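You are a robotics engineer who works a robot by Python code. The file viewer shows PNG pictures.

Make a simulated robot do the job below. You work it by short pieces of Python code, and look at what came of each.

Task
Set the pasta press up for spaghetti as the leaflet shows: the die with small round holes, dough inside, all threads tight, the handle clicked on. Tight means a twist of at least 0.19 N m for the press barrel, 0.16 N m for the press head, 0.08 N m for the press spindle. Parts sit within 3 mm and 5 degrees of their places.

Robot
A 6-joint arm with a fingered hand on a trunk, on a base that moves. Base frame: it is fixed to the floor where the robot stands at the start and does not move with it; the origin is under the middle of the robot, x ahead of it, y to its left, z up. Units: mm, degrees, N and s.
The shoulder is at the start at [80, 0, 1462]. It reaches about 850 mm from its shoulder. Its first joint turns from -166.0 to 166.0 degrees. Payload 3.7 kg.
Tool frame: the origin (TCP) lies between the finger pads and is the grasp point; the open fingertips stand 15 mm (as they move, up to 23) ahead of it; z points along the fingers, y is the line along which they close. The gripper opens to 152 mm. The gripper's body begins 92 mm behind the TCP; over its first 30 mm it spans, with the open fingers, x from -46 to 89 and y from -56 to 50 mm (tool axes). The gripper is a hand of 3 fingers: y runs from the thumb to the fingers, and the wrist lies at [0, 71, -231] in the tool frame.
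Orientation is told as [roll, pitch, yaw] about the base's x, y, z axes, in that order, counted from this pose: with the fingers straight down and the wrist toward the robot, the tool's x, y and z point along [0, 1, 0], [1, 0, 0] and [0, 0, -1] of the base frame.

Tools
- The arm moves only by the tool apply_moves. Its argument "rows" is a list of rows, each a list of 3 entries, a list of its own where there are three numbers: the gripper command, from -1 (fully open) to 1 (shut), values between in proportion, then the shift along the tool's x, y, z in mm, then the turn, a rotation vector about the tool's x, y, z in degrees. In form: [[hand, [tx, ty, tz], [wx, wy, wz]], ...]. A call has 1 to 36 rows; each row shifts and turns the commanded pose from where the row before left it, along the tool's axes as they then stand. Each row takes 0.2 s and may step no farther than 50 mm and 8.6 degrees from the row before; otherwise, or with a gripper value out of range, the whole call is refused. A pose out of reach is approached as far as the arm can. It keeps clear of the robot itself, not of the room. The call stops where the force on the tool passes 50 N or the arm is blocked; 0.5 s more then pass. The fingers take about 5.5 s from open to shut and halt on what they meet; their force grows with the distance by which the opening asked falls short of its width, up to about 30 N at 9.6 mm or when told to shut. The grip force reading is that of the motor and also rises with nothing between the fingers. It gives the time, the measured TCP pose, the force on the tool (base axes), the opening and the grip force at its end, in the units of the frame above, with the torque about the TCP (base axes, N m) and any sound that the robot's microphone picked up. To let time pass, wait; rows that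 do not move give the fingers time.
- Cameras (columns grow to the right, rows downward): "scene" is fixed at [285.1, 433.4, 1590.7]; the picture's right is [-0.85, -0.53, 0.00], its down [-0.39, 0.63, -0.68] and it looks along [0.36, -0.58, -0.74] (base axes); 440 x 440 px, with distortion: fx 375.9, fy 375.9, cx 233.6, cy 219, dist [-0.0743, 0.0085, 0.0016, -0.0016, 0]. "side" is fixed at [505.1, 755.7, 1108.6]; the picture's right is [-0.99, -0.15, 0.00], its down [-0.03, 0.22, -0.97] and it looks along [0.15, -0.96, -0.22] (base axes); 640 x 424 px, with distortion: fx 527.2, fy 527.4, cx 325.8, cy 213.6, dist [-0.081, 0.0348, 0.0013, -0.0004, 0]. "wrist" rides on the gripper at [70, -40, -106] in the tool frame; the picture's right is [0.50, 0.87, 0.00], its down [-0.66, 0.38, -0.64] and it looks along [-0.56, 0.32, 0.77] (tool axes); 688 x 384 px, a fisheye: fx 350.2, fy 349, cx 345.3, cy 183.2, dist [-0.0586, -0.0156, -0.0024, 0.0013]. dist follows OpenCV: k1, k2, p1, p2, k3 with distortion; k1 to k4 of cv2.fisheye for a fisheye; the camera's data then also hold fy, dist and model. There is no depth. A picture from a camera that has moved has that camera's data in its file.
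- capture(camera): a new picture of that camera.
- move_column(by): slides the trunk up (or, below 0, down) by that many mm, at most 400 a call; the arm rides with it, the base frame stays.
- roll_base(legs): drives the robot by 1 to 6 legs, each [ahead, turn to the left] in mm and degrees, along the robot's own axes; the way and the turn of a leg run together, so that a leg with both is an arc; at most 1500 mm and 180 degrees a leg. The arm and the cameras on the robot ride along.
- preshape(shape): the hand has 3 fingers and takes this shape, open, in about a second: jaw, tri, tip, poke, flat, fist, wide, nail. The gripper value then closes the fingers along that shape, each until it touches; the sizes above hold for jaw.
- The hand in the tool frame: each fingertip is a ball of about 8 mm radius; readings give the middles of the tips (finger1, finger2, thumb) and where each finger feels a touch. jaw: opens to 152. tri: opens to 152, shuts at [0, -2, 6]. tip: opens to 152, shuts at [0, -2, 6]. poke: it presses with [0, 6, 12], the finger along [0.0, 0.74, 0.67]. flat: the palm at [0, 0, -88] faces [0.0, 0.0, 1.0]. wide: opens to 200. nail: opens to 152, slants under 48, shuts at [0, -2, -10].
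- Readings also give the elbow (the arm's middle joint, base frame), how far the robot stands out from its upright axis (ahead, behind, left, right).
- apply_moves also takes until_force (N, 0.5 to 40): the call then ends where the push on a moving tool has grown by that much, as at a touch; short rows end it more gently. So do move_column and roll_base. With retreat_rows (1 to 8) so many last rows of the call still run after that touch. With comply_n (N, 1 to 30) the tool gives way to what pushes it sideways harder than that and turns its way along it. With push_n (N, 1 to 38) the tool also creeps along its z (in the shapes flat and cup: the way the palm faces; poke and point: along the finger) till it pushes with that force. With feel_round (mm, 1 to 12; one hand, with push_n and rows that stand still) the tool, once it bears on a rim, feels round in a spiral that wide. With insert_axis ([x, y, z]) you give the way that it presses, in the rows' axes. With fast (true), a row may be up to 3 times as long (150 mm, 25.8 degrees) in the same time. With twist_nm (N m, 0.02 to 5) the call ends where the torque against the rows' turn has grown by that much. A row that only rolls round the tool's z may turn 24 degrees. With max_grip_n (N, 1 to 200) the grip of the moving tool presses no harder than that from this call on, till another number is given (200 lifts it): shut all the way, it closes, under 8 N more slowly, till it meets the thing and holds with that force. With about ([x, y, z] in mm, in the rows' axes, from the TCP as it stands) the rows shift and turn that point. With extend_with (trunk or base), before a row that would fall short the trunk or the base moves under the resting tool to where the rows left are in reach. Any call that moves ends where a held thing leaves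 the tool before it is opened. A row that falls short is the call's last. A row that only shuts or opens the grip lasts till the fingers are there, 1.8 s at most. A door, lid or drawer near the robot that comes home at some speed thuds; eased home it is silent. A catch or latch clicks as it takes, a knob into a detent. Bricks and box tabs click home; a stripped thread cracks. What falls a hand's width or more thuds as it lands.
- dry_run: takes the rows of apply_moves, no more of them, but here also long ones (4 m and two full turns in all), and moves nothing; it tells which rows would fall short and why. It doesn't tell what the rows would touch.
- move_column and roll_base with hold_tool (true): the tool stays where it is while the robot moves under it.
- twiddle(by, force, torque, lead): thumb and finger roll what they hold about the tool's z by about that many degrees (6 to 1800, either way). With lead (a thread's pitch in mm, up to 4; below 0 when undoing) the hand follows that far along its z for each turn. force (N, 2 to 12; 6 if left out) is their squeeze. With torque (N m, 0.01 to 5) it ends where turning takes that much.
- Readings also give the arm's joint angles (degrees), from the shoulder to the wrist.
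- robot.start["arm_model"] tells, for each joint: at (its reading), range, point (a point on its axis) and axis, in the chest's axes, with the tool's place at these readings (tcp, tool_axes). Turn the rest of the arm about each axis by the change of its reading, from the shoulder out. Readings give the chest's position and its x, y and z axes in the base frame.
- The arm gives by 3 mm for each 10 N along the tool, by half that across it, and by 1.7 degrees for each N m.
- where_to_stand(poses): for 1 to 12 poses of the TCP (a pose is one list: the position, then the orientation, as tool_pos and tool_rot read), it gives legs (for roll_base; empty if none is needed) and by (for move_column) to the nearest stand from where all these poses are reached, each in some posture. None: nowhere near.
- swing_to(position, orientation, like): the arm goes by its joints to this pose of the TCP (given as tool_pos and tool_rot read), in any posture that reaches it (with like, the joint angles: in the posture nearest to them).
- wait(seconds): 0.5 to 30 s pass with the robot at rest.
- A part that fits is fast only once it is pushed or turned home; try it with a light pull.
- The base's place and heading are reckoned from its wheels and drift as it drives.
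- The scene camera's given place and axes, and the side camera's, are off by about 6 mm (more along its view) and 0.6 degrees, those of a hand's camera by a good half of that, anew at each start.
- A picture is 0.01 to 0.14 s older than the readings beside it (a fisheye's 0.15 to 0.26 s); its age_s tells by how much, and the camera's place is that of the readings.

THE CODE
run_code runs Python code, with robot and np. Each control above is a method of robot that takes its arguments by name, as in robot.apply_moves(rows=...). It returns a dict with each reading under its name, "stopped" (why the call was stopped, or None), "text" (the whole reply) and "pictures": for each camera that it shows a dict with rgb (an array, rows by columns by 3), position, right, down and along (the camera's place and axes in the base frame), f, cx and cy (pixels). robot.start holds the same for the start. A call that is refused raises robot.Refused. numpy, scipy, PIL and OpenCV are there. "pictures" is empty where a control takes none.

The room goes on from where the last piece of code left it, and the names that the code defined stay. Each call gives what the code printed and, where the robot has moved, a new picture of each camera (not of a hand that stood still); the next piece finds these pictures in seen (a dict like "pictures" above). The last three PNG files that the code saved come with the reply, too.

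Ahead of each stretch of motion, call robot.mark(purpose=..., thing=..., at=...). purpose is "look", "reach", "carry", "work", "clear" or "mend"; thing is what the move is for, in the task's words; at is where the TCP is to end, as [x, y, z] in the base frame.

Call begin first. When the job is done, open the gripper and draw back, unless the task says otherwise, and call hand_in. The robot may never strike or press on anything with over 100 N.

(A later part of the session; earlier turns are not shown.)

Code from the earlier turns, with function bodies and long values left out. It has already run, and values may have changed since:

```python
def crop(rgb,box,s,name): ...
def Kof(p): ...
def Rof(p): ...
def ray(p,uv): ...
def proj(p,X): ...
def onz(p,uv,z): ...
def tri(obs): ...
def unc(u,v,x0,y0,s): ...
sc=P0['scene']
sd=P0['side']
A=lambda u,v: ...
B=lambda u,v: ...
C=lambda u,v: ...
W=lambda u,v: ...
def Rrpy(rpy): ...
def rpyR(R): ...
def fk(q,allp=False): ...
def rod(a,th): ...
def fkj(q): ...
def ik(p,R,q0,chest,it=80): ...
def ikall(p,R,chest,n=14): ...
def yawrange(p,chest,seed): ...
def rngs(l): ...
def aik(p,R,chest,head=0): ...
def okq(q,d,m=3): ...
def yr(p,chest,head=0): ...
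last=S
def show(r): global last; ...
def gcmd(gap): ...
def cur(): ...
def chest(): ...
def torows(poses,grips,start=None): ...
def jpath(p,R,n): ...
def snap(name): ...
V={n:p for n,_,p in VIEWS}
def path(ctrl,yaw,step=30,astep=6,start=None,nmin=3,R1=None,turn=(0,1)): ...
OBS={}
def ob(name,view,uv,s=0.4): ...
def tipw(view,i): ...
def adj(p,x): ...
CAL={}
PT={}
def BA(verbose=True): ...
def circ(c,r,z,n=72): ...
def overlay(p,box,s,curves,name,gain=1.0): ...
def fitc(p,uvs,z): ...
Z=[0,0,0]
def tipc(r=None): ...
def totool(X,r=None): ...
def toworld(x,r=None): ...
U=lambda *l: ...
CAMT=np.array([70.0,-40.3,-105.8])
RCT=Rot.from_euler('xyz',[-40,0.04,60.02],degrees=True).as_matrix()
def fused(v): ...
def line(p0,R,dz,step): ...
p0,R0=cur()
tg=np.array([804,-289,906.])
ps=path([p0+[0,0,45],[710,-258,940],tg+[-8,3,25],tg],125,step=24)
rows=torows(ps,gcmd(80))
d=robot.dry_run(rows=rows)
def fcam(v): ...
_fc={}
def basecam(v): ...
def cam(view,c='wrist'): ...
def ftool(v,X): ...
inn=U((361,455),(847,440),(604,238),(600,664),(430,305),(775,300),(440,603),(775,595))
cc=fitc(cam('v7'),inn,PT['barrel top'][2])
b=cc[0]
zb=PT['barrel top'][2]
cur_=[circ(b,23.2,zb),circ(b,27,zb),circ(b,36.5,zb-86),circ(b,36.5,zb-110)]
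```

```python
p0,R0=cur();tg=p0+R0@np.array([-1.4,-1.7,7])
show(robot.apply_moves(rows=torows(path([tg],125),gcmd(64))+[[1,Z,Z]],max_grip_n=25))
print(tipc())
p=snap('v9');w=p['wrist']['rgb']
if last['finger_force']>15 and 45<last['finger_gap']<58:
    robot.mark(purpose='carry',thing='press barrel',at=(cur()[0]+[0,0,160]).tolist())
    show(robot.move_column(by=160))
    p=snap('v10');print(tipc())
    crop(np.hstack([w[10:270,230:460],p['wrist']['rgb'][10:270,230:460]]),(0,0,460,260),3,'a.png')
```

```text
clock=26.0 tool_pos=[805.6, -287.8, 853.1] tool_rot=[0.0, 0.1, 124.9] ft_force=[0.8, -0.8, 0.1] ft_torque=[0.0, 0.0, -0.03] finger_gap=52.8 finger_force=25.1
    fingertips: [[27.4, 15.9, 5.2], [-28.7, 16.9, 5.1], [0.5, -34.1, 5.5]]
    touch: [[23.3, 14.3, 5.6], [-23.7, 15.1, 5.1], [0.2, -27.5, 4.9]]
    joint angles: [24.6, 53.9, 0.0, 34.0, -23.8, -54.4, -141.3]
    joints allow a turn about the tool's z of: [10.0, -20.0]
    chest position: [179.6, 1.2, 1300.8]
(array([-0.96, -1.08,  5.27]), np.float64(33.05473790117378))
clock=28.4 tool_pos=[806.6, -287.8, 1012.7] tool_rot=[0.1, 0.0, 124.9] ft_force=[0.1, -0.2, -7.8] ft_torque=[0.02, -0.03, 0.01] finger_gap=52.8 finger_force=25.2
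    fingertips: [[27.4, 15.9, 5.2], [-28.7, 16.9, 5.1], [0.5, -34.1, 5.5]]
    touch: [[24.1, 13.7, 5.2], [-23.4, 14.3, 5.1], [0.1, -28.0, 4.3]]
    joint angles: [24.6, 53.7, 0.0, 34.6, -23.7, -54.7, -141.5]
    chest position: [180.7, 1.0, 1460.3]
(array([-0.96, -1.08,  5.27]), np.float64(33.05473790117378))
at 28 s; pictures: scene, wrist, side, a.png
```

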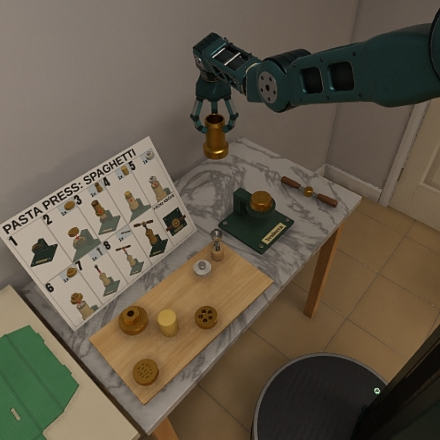

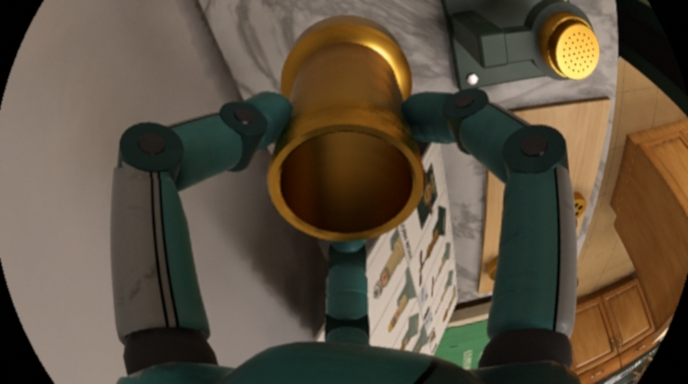

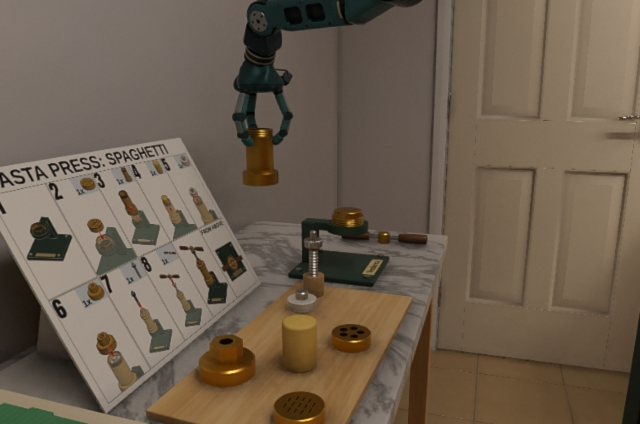

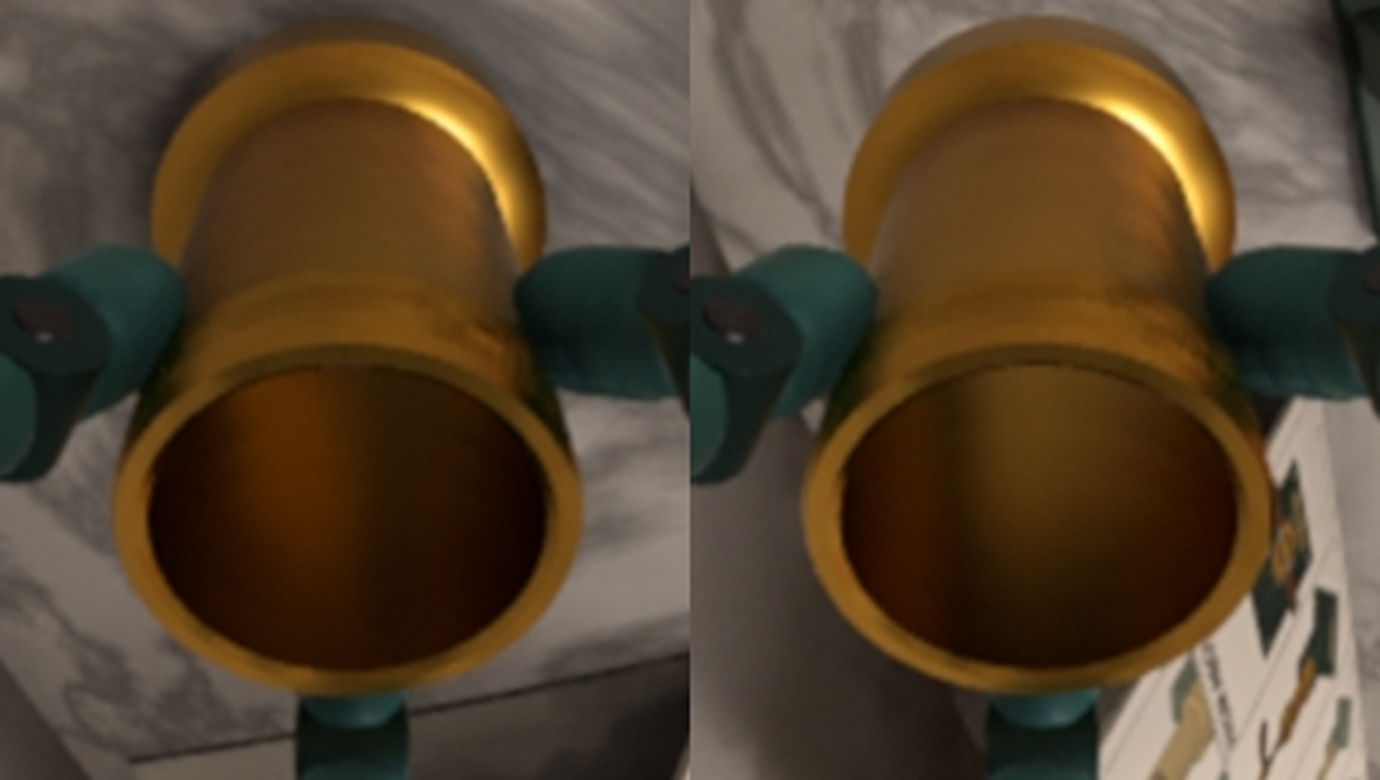

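```python
tg=np.array([616.6,-226,988.])
robot.mark(purpose='carry',thing='press barrel',at=tg.tolist())
show(robot.apply_moves(rows=torows(path([tg+[15,-5,26],tg],130,step=18),1)))
p=snap('v11');t,R=fused('v11');print(t,rpyR(R))
def tcirc(v,c,r,z):
    t,R=fused(v);return t+circ(c,r,z)@R.T
rg=[617.6,-225.5];bo=[-0.7,-0.7]
cur_=[tcirc('v11',bo,23.2,-17.5),tcirc('v11',bo,36.5,68.5),tcirc('v11',bo,36.5,92.5),circ(rg,30.3,872),circ(rg,39,857),circ(rg,39,843)]
overlay(cam('v11'),(250,0,440,250),5,cur_,'a.png',1.5);overlay(cam('v11','side'),(305,130,395,250),9,cur_,'b.png',1.4);overlay(cam('v11','scene'),(225,140,305,230),11,cur_,'c.png',1.4);
```

```text
clock=31.3 tool_pos=[615.9, -227.1, 987.9] tool_rot=[0.0, 0.0, 130.0] ft_force=[-0.1, 0.3, -7.8] ft_torque=[-0.03, 0.01, 0.01] finger_gap=52.7 finger_force=24.7
    fingertips: [[27.4, 15.9, 5.2], [-28.7, 16.9, 5.1], [0.5, -34.1, 5.5]]
    touch: [[23.5, 13.8, 4.0], [-23.9, 14.3, 5.2], [0.3, -28.0, 4.9]]
    joint angles: [29.3, 12.3, 0.0, 104.2, -13.5, -78.6, -161.1]
    joints allow a turn about the tool's z of: [80.0, -10.0]
    chest position: [180.2, 1.0, 1460.8]
[ 616.52 -226.18  988.57] [ -0.01  -0.04 130.04]
at 31 s; pictures: scene, wrist, side, a.png, b.png, c.png
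```

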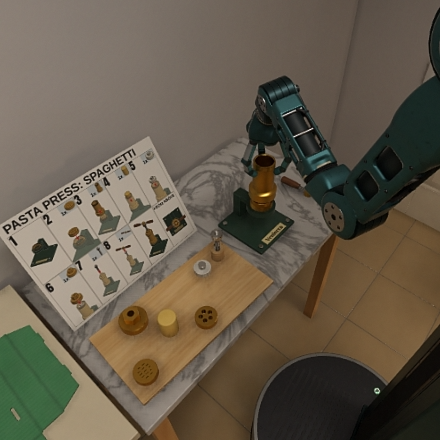

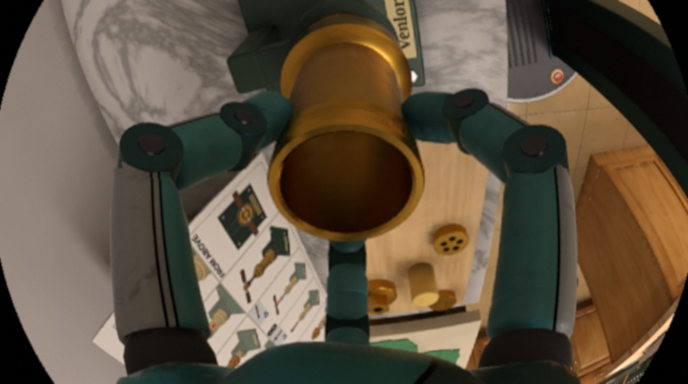

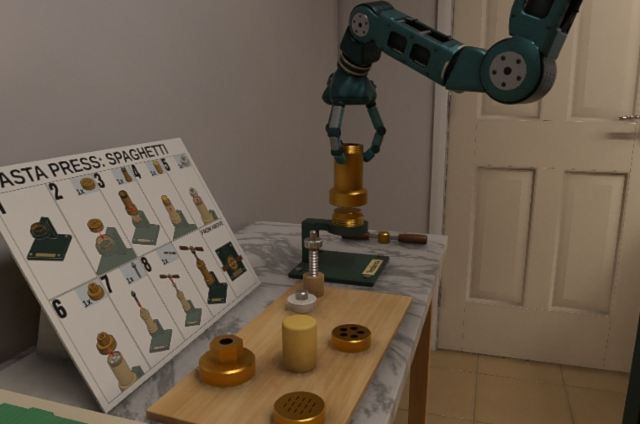

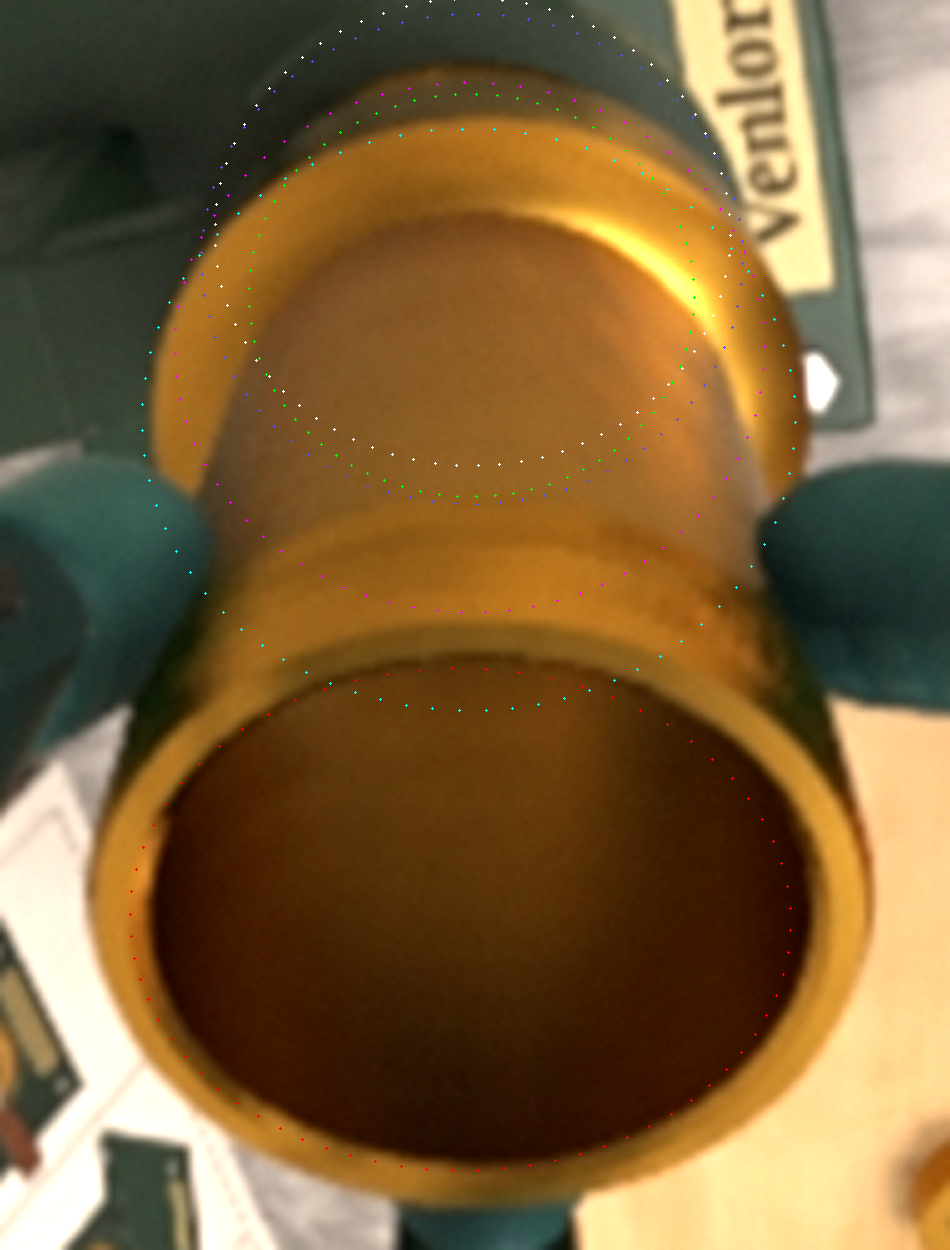

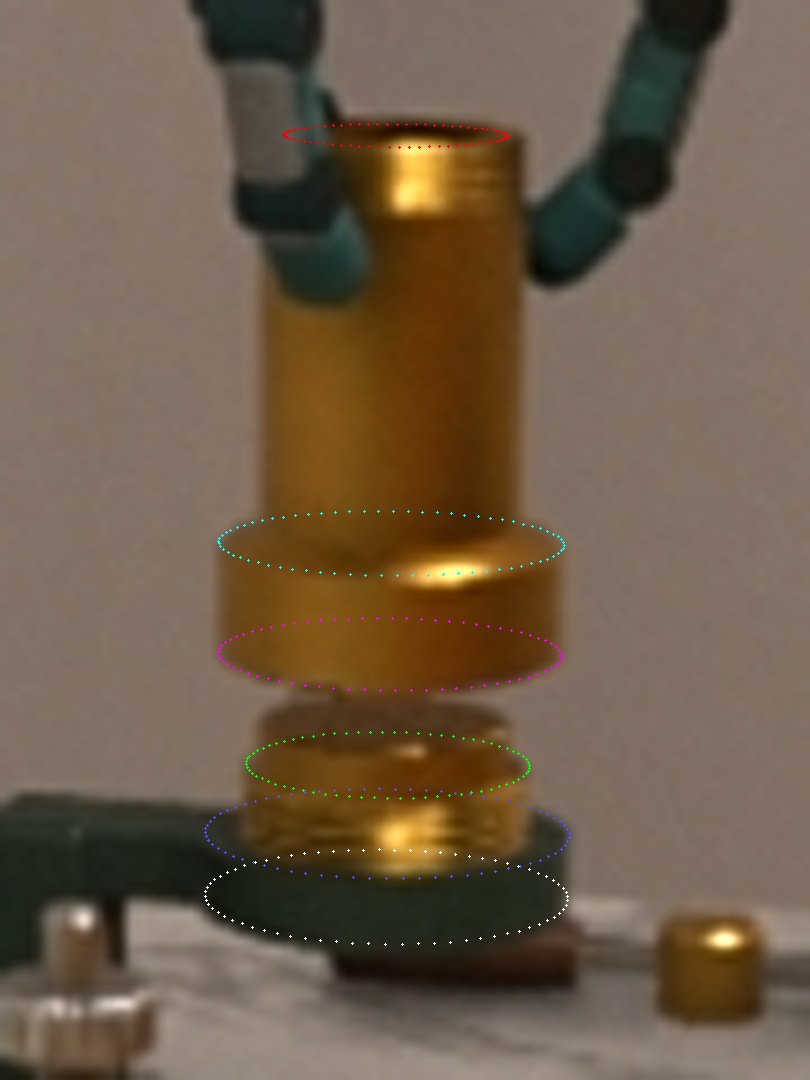

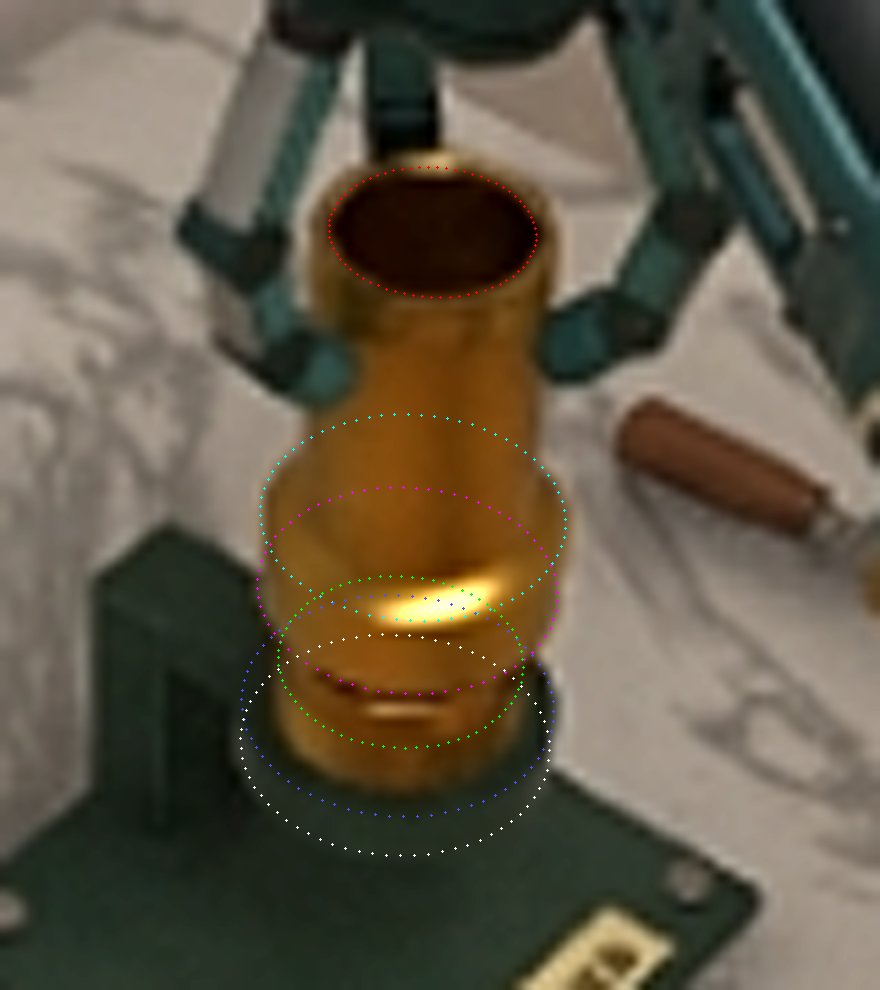

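```python
p0,R0=cur();tg=p0+[0.3,0,-20]
ps=path([tg],130,step=5);ps+=line(tg,ps[-1][1],-18,1.5)
robot.mark(purpose='carry',thing='press barrel',at=(tg+[0,0,-8]).tolist())
show(robot.apply_moves(rows=torows(ps,1),until_force=8))
p=snap('v12');t,R=fused('v12');print(t,rpyR(R))
def barview(v):
    cur_=[tcirc(v,bo,23.2,-17.5),tcirc(v,bo,36.5,68.5),tcirc(v,bo,36.5,92.5)]
    overlay(cam(v),(250,0,440,250),4,cur_,'a.png',1.5);overlay(cam(v,'side'),(305,130,395,250),8,cur_,'b.png',1.4)
barview('v12')
```

```text
clock=34.4 tool_pos=[617.1, -225.7, 963.2] tool_rot=[0.0, 0.0, 130.0] ft_force=[0.6, 0.1, -6.1] ft_torque=[-0.04, -0.01, 0.01] finger_gap=53.0 finger_force=24.7
    fingertips: [[27.4, 15.9, 5.2], [-28.7, 16.9, 5.1], [0.5, -34.1, 5.5]]
    touch: [[22.9, 13.8, 4.7], [-24.0, 14.6, 5.0], [-0.2, -28.4, 5.1]]
    joint angles: [29.1, 11.2, 0.0, 99.8, -13.9, -73.4, -159.6]
    joints allow a turn about the tool's z of: [80.0, -10.0]
    chest position: [179.9, 1.4, 1460.7]
    stopped in row 13: the force on the tool changed by as much as was asked; the commanded pose now lies on the row's line, as far along as the tool got
[ 617.36 -225.62  963.14] [ -0.04  -0.03 130.02]
at 34 s; pictures: scene, wrist, side, a.png, b.png
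```

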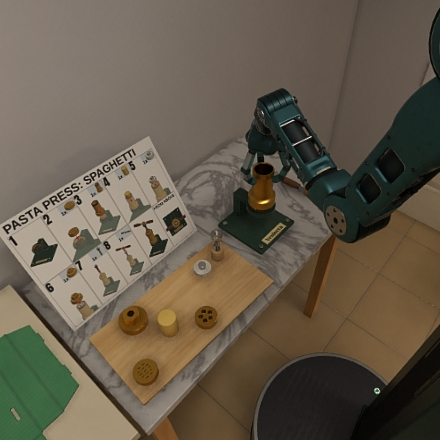

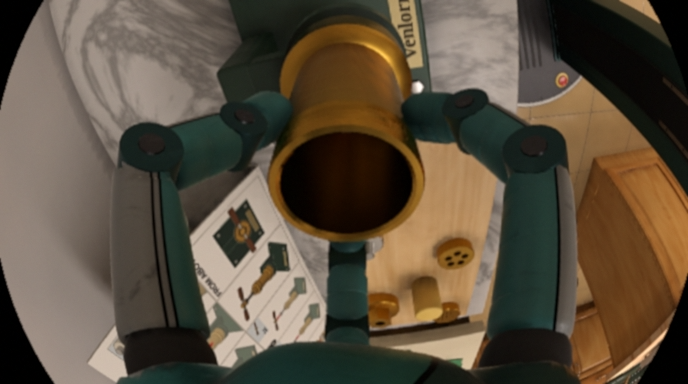

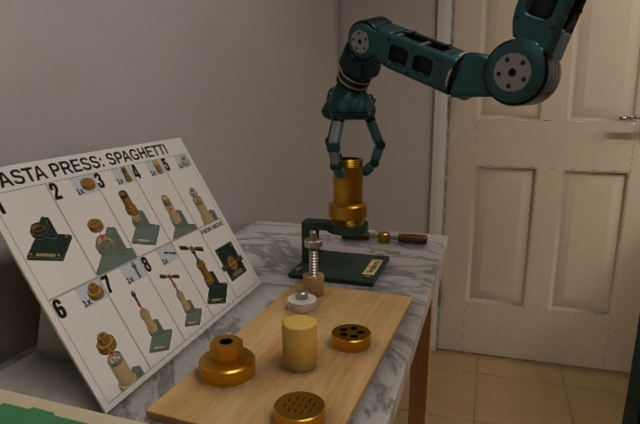

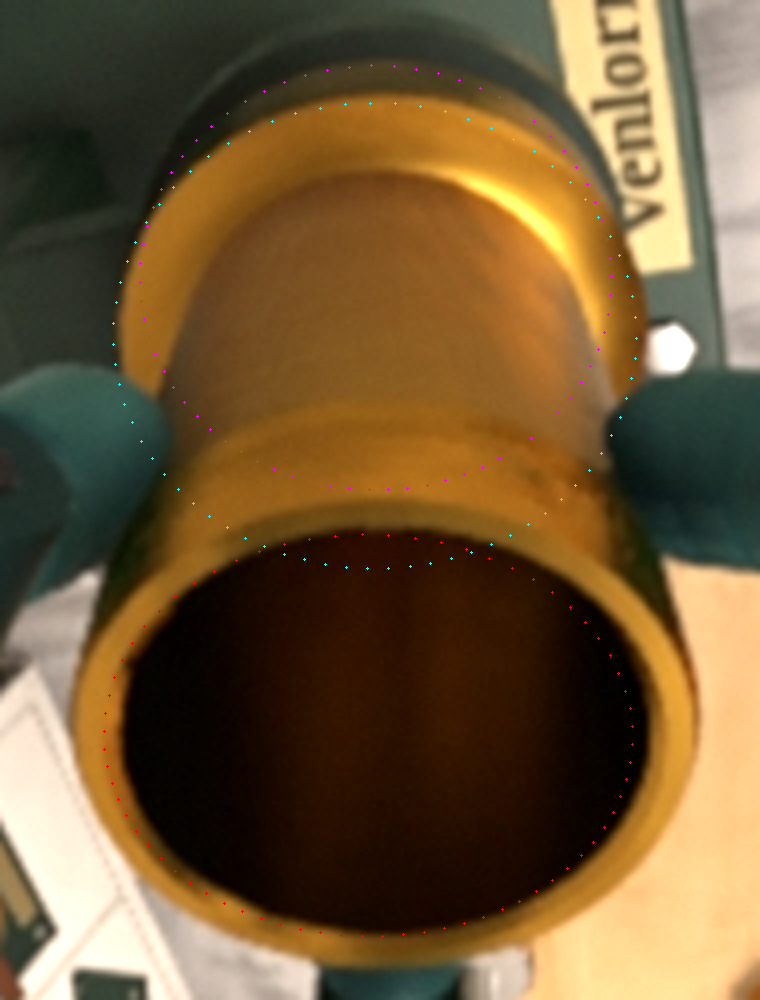

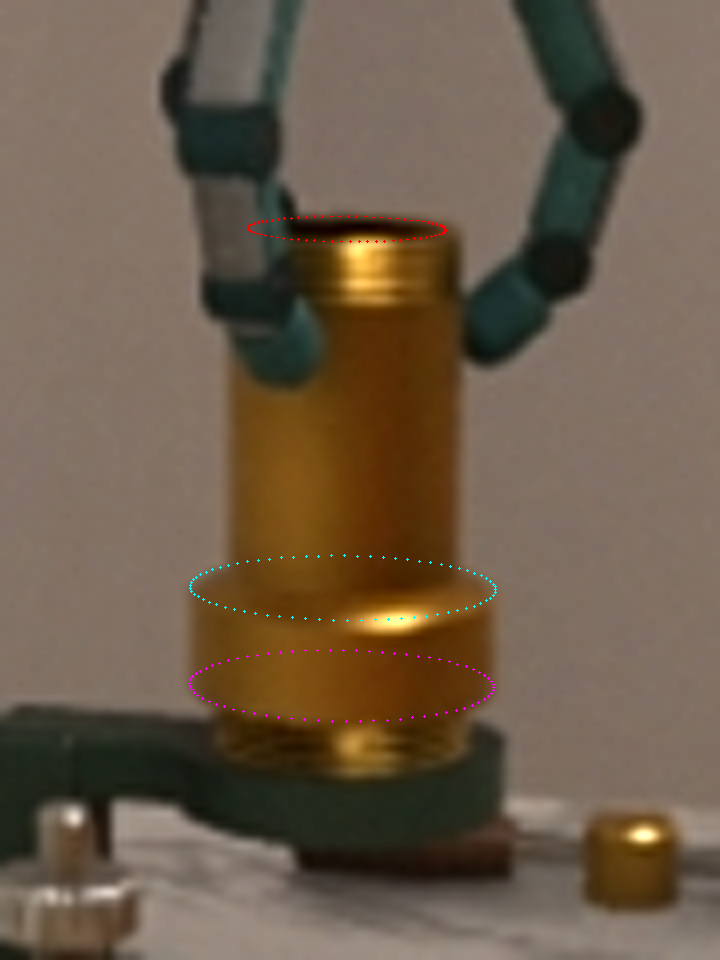

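```python
robot.mark(purpose='work',thing='press barrel',at=[617,-226,953])
show(robot.apply_moves(rows=[[1,[0,0,0.3],Z],[1,[0,0,0.3],[0,0,2]]]+[[1,Z,[0,0,4]]]*8,push_n=3,twist_nm=0.25,about=[-0.7,-0.7,0]))
p=snap('v13');t,R=fused('v13');print(t,rpyR(R));barview('v13')
```

```text
clock=36.9 tool_pos=[617.1, -225.4, 962.8] tool_rot=[-0.2, 0.2, 95.9] ft_force=[1.9, -0.2, -3.5] ft_torque=[0.01, 0.03, 0.02] finger_gap=52.6 finger_force=24.7
    fingertips: [[27.4, 15.9, 5.2], [-28.7, 16.9, 5.1], [0.5, -34.1, 5.5]]
    touch: [[22.4, 14.3, 4.4], [-24.7, 15.3, 5.2], [0.2, -28.0, 5.7]]
    joint angles: [24.3, 15.5, 0.0, 93.5, -33.8, -86.7, -124.9]
    joints allow a turn about the tool's z of: [50.0, -40.0]
    chest position: [179.9, 1.8, 1460.3]
[ 617.65 -225.5   962.8 ] [-0.13  0.09 95.94]
at 37 s; pictures: scene, wrist, side, a.png, b.png
```

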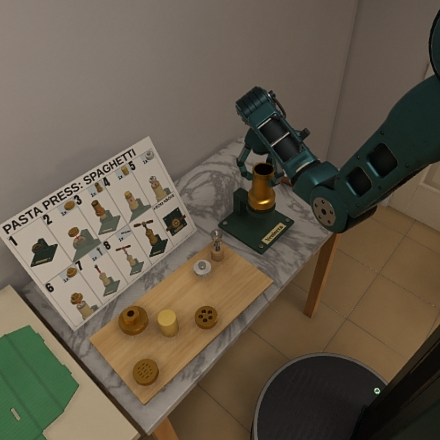

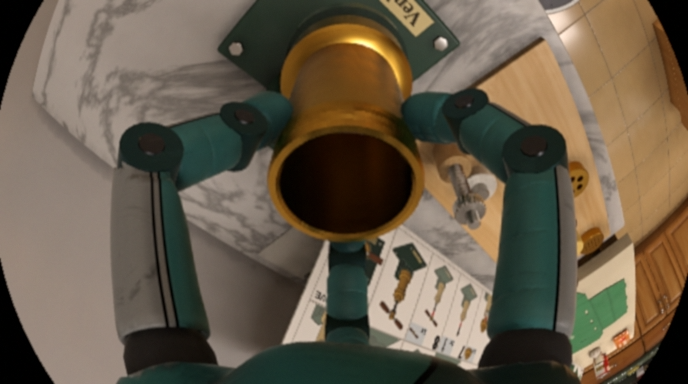

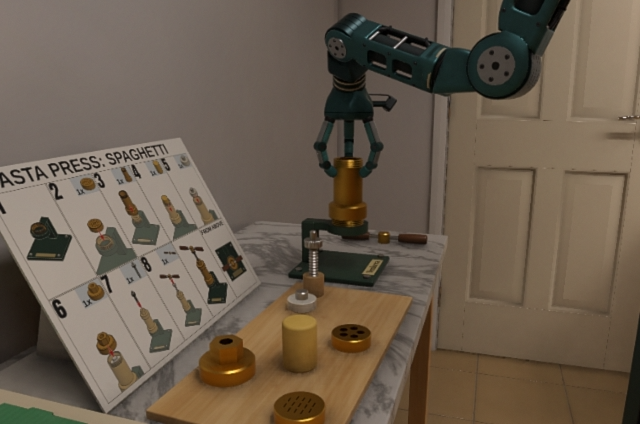

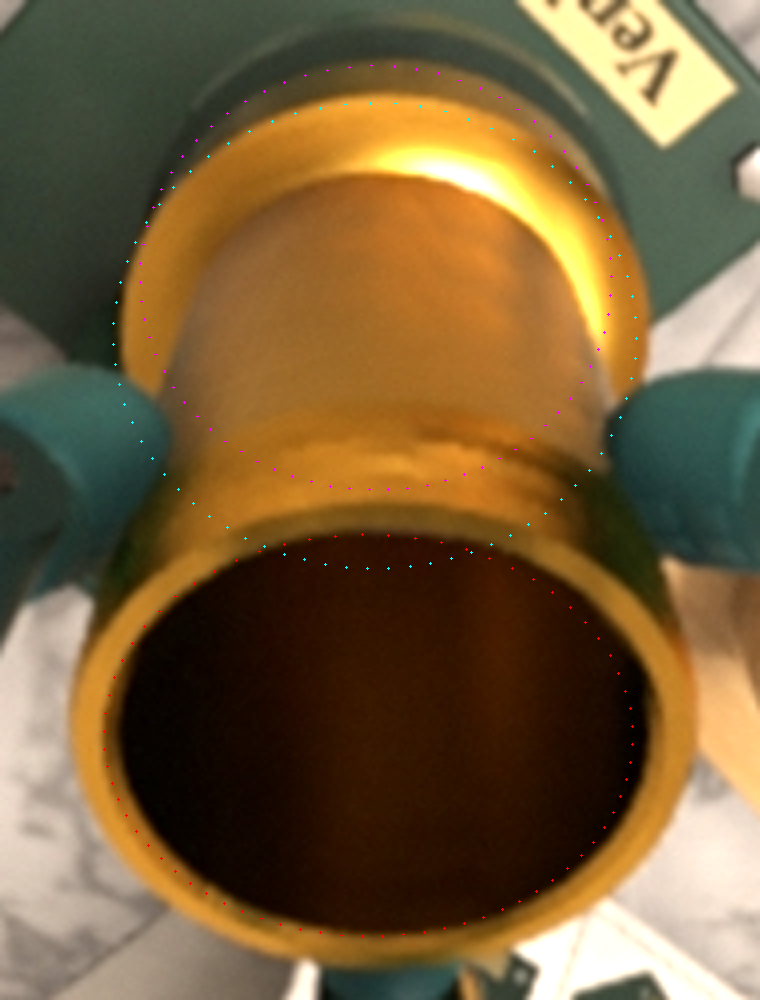

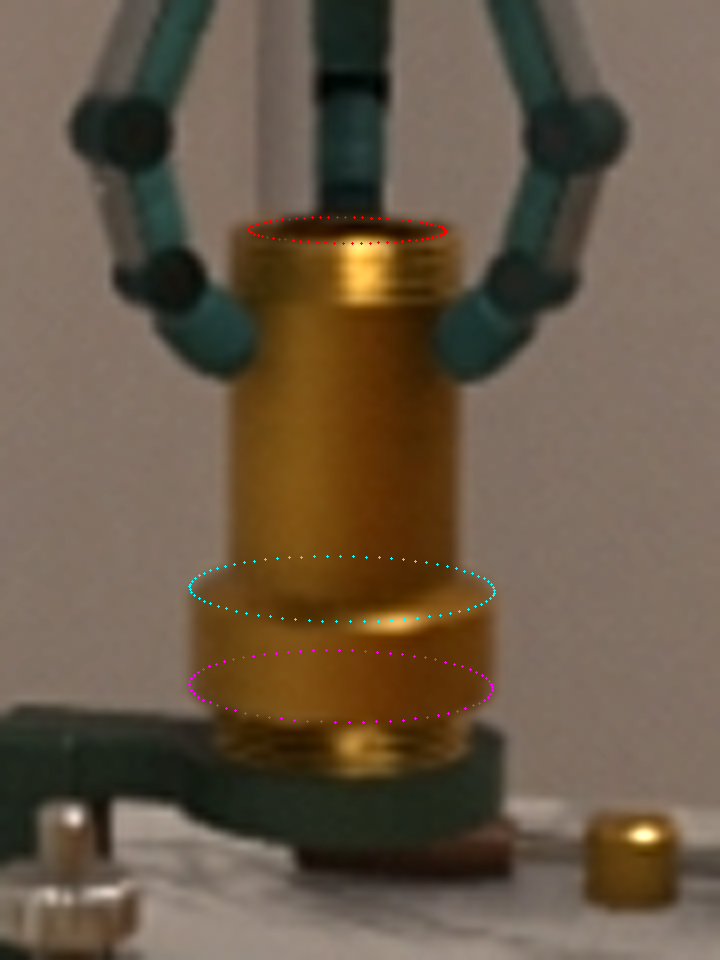

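```python
show(robot.twiddle(by=360,force=8,torque=0.28,lead=3))
p=snap('v14');t,R=fused('v14');print(t,rpyR(R));barview('v14')
```

```text
clock=82.2 tool_pos=[618.8, -226.5, 959.4] tool_rot=[-1.5, 0.2, 65.8] ft_force=[-0.1, 0.1, -0.1] ft_torque=[-0.03, 0.01, 0.0] finger_gap=66.4 finger_force=0.0
    mean force: [-0.12, 0.15, -0.6]
    fingertips: [[36.1, 21.2, 6.5], [-35.8, 20.7, 6.1], [0.6, -41.8, 6.1]]
    joint angles: [22.8, 20.8, 0.0, 84.6, -41.2, -101.5, -98.0]
    chest position: [179.1, 0.7, 1460.4]
    fingers rolled: 360.0
    strokes: 8
[ 618.87 -225.79  959.06] [-1.51  0.22 65.78]
at 82 s; pictures: scene, wrist, side, a.png, b.png
```

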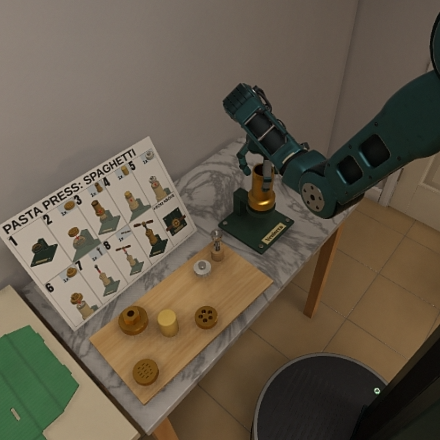

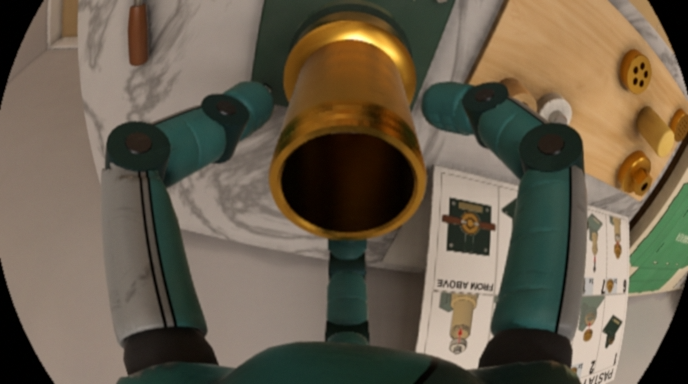

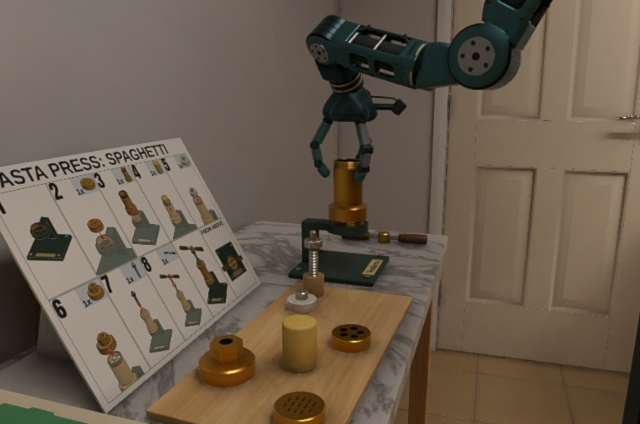

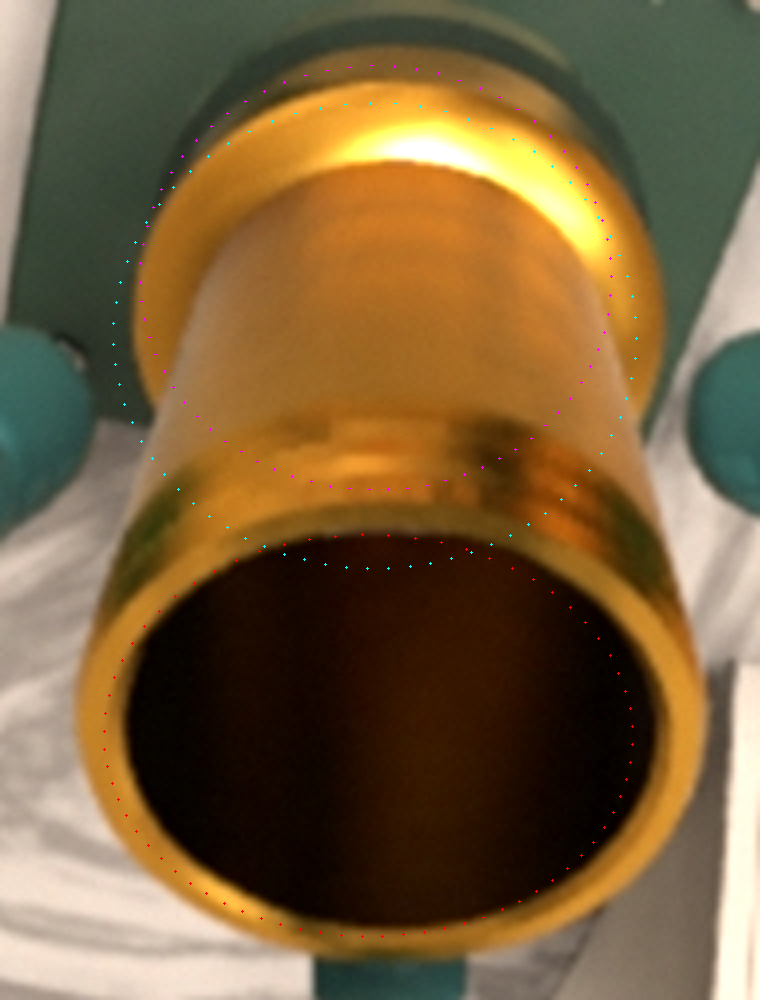

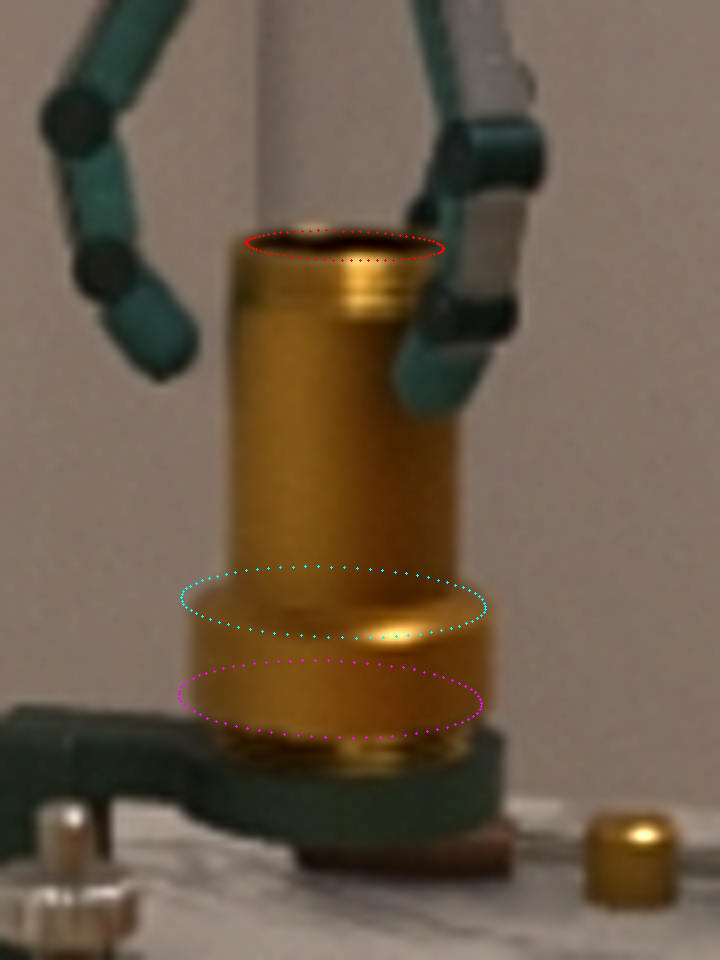

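```python
AX=np.array([618.2,-225.9])
def brief(r,tag=''):
    global last
    last=r
    extra=[l for l in r['text'].split('\n') if any(w in l.lower() for w in ['stop','sound','click','crack','thud','short','slip','heard'])]
    print(tag,r['clock'],r['tool_pos'],r['tool_rot'],'F',r['ft_force'],'T',r['ft_torque'],'gap',r['finger_gap'],r['finger_force'],extra)
    return r
t,R=fused('v14')
brief(robot.apply_moves(rows=torows(path([[*AX,959.3]],136,astep=6.2,start=(t,R)),gcmd(66),start=(t,R))+[[1,Z,Z]],max_grip_n=8),'grip')
print(tipc())
def prof(total,peak):
    n=int(np.ceil(abs(total)/peak))+1
    w=np.ones(n);w[0]=w[-1]=.5
    return w/w.sum()*total
def turn(total,peak,pitch,tw): return brief(robot.apply_moves(rows=[[1,[0,0,a*pitch/360],[0,0,a]] for a in prof(total,peak)],twist_nm=tw),'turn')
def back(total,gap,shift=(0,0,0),**k):
    pr=prof(-total,20);rows=[[gcmd(gap),Z,Z]]+[[gcmd(gap),list(shift) if i==0 else Z,[0,0,a]] for i,a in enumerate(pr)]+[[1,Z,Z]]
    return brief(robot.apply_moves(rows=rows,**k),'back')
turn(80,10,3,0.15);print(tipc())
p=snap('v15');t,R=fused('v15');print(t,rpyR(R));barview('v15')
```

```text
grip 86.1 [617.6, -226.9, 960.0] [0.3, 0.0, 135.9] F [0.1, 0.2, 0.3] T [0.01, -0.01, 0.01] gap 50.6 8.0 []
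(array([ 0.47, -0.46,  6.4 ]), np.float64(34.048219153481014))
turn 88.3 [617.9, -226.8, 957.0] [0.1, 0.2, 55.8] F [2.2, 1.5, 0.3] T [-0.01, -0.02, 0.02] gap 50.5 7.7 []
(array([0.26, 0.68, 6.17]), np.float64(33.28863189222278))
[ 617.72 -226.18  957.78] [-0.01  0.22 55.81]
at 88 s; pictures: scene, wrist, side, a.png, b.png
```

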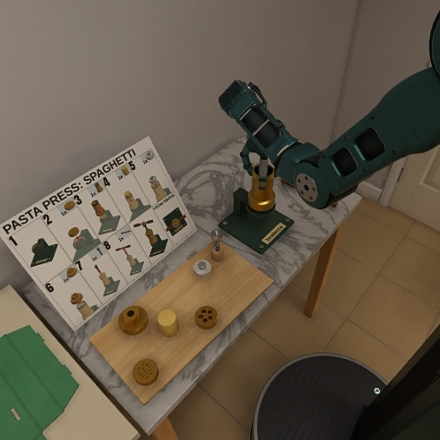

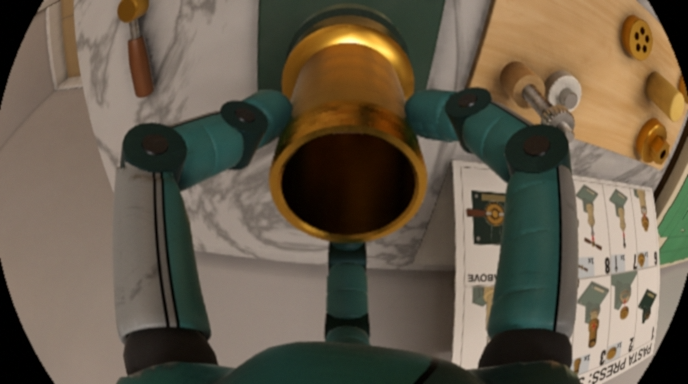

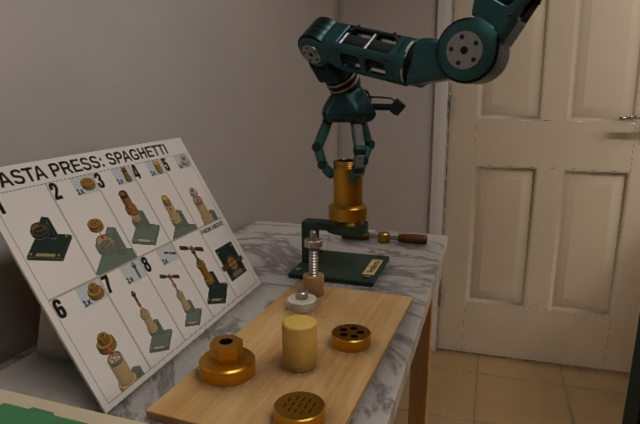

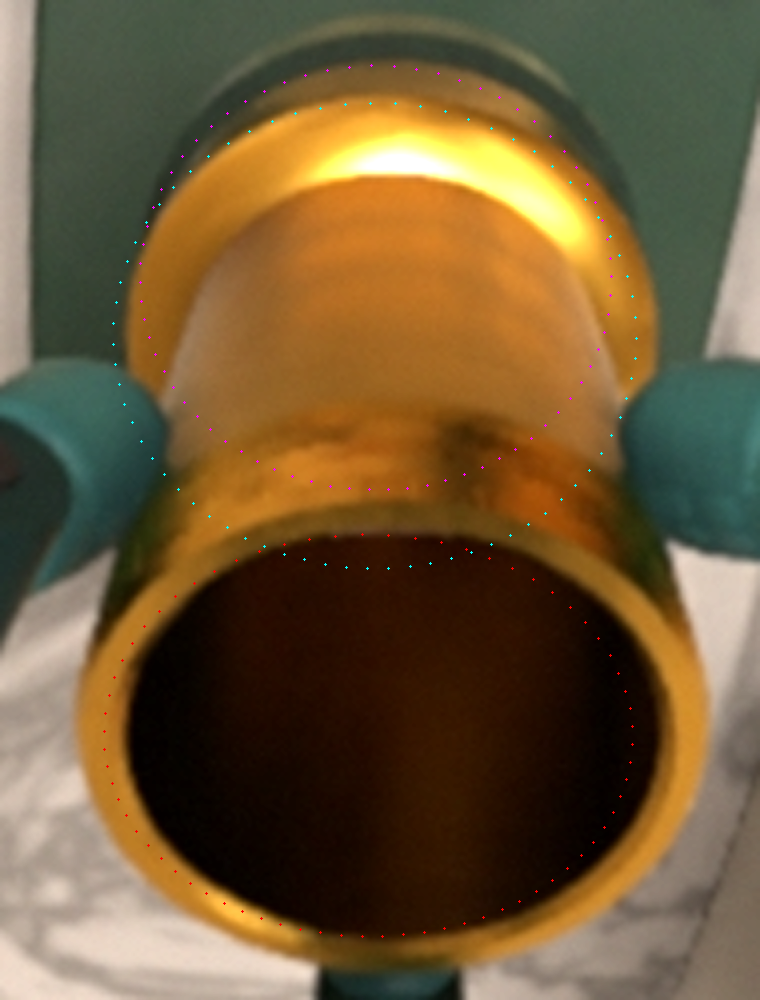

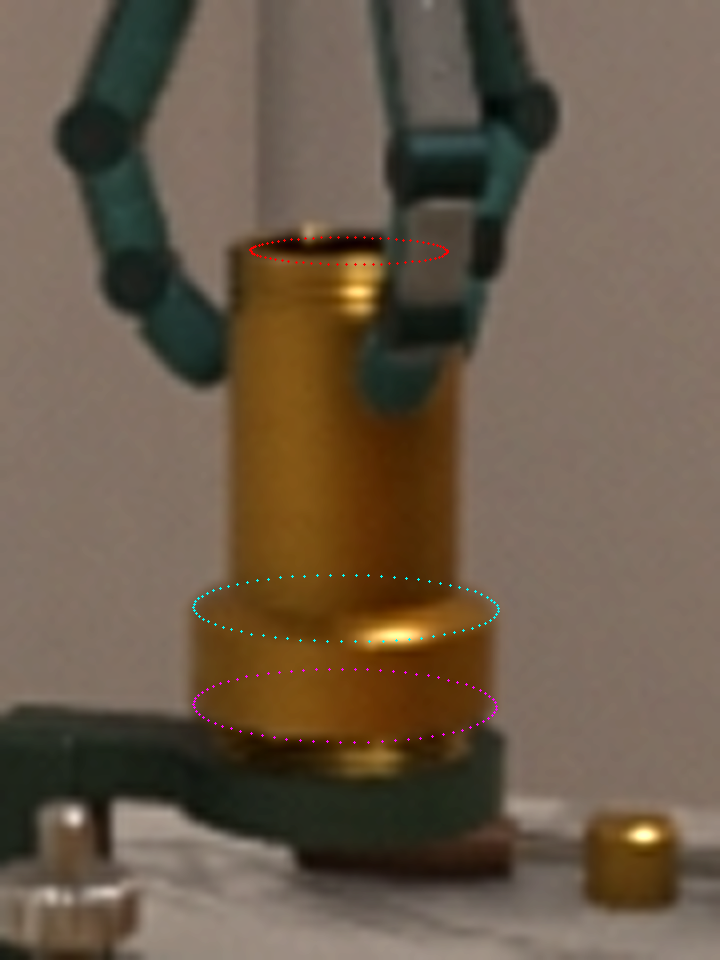

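```python
def vshift(img,ref,box):
    x0,y0,x1,y1=box
    a=img[:,x0:x1].astype(float).mean(1);b=ref[y0:y1,x0:x1].astype(float).mean(1);best=[]
    for d in np.arange(-3,30,0.05):
        s=np.stack([np.interp(np.arange(y0,y1)+d,np.arange(len(a)),a[:,c]) for c in range(3)],1)
        best.append((np.corrcoef(s.ravel(),b.ravel())[0,1],d))
    return max(best)
ref=V['v13']['side']['rgb']
for v in ['v14','v15']: print(vshift(V[v]['side']['rgb'],ref,(350,200,360,214)))
for i in range(6):
    back(80,63);r=turn(80,10,3,0.15)
    print('   sunk px',vshift(r['pictures']['side']['rgb'] if r['pictures'] else robot.capture(camera='side')['pictures']['side']['rgb'],ref,(350,200,360,214)))
    if r['stopped'] or abs(r['ft_torque'][2])>0.1 or np.linalg.norm(r['ft_force'])>10: break
p=snap('v16');t,R=fused('v16');print(t,rpyR(R));barview('v16')
```

```text
(np.float64(0.9864048822121876), np.float64(1.3999999999999844))
(np.float64(0.9845248160655721), np.float64(1.5999999999999837))
back 91.9 [617.7, -226.7, 957.3] [0.5, -0.1, 136.0] F [-0.1, 0.7, 0.1] T [0.0, -0.01, 0.03] gap 50.6 7.9 []
turn 94.9 [617.8, -226.3, 956.8] [0.2, 0.2, 55.9] F [0.4, 0.7, -0.1] T [0.02, -0.02, 0.04] gap 50.7 7.6 []
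   sunk px (np.float64(0.9801958538979583), np.float64(2.099999999999982))
back 98.5 [618.4, -227.8, 957.4] [0.2, -0.3, 135.9] F [1.4, -0.1, -0.5] T [0.02, 0.02, 0.03] gap 52.3 8.0 []
turn 100.7 [616.9, -225.6, 957.4] [0.2, -0.1, 56.0] F [-0.3, 1.0, 0.6] T [0.0, -0.04, 0.04] gap 51.8 7.8 []
   sunk px (np.float64(0.9791279745459455), np.float64(2.4499999999999806))
back 104.6 [617.7, -226.5, 958.2] [0.3, -0.3, 135.9] F [0.7, -1.0, 0.5] T [-0.01, -0.01, -0.05] gap 51.2 8.1 []
turn 106.9 [618.5, -225.1, 956.2] [0.2, 0.0, 55.6] F [-1.3, 2.0, 3.1] T [0.03, -0.03, 0.05] gap 51.3 8.3 []
   sunk px (np.float64(0.9854574876054267), np.float64(2.7499999999999796))
back 110.5 [618.6, -226.5, 955.1] [0.2, -0.3, 136.1] F [0.3, 0.3, 0.5] T [-0.04, -0.03, 0.02] gap 53.0 7.8 []
turn 112.7 [618.6, -226.4, 954.6] [0.0, 0.2, 56.2] F [0.8, 0.9, -0.5] T [0.03, -0.05, 0.04] gap 52.3 7.5 []
   sunk px (np.float64(0.9834537104747856), np.float64(3.2999999999999776))
back 116.3 [617.4, -226.0, 955.8] [0.0, 0.3, 136.0] F [1.5, 0.3, 0.2] T [-0.05, -0.07, -0.01] gap 52.0 8.5 []
turn 118.6 [617.8, -226.3, 955.0] [0.0, 0.5, 55.9] F [0.6, 0.5, 0.0] T [-0.02, 0.02, 0.07] gap 52.0 7.9 []
   sunk px (np.float64(0.9874655585837493), np.float64(3.499999999999977))
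back 122.3 [618.4, -225.4, 955.3] [0.3, -0.4, 135.9] F [0.7, -1.0, -0.2] T [0.02, -0.02, 0.0] gap 52.7 8.1 []
turn 124.6 [619.5, -226.1, 955.0] [0.1, 0.1, 55.8] F [2.5, 1.5, 0.0] T [0.05, -0.05, 0.04] gap 52.3 7.8 []
   sunk px (np.float64(0.9801926360099886), np.float64(3.8499999999999757))
[ 618.92 -225.17  954.52] [ 0.1   0.07 55.86]
at 125 s; pictures: scene, wrist, side, a.png, b.png
```

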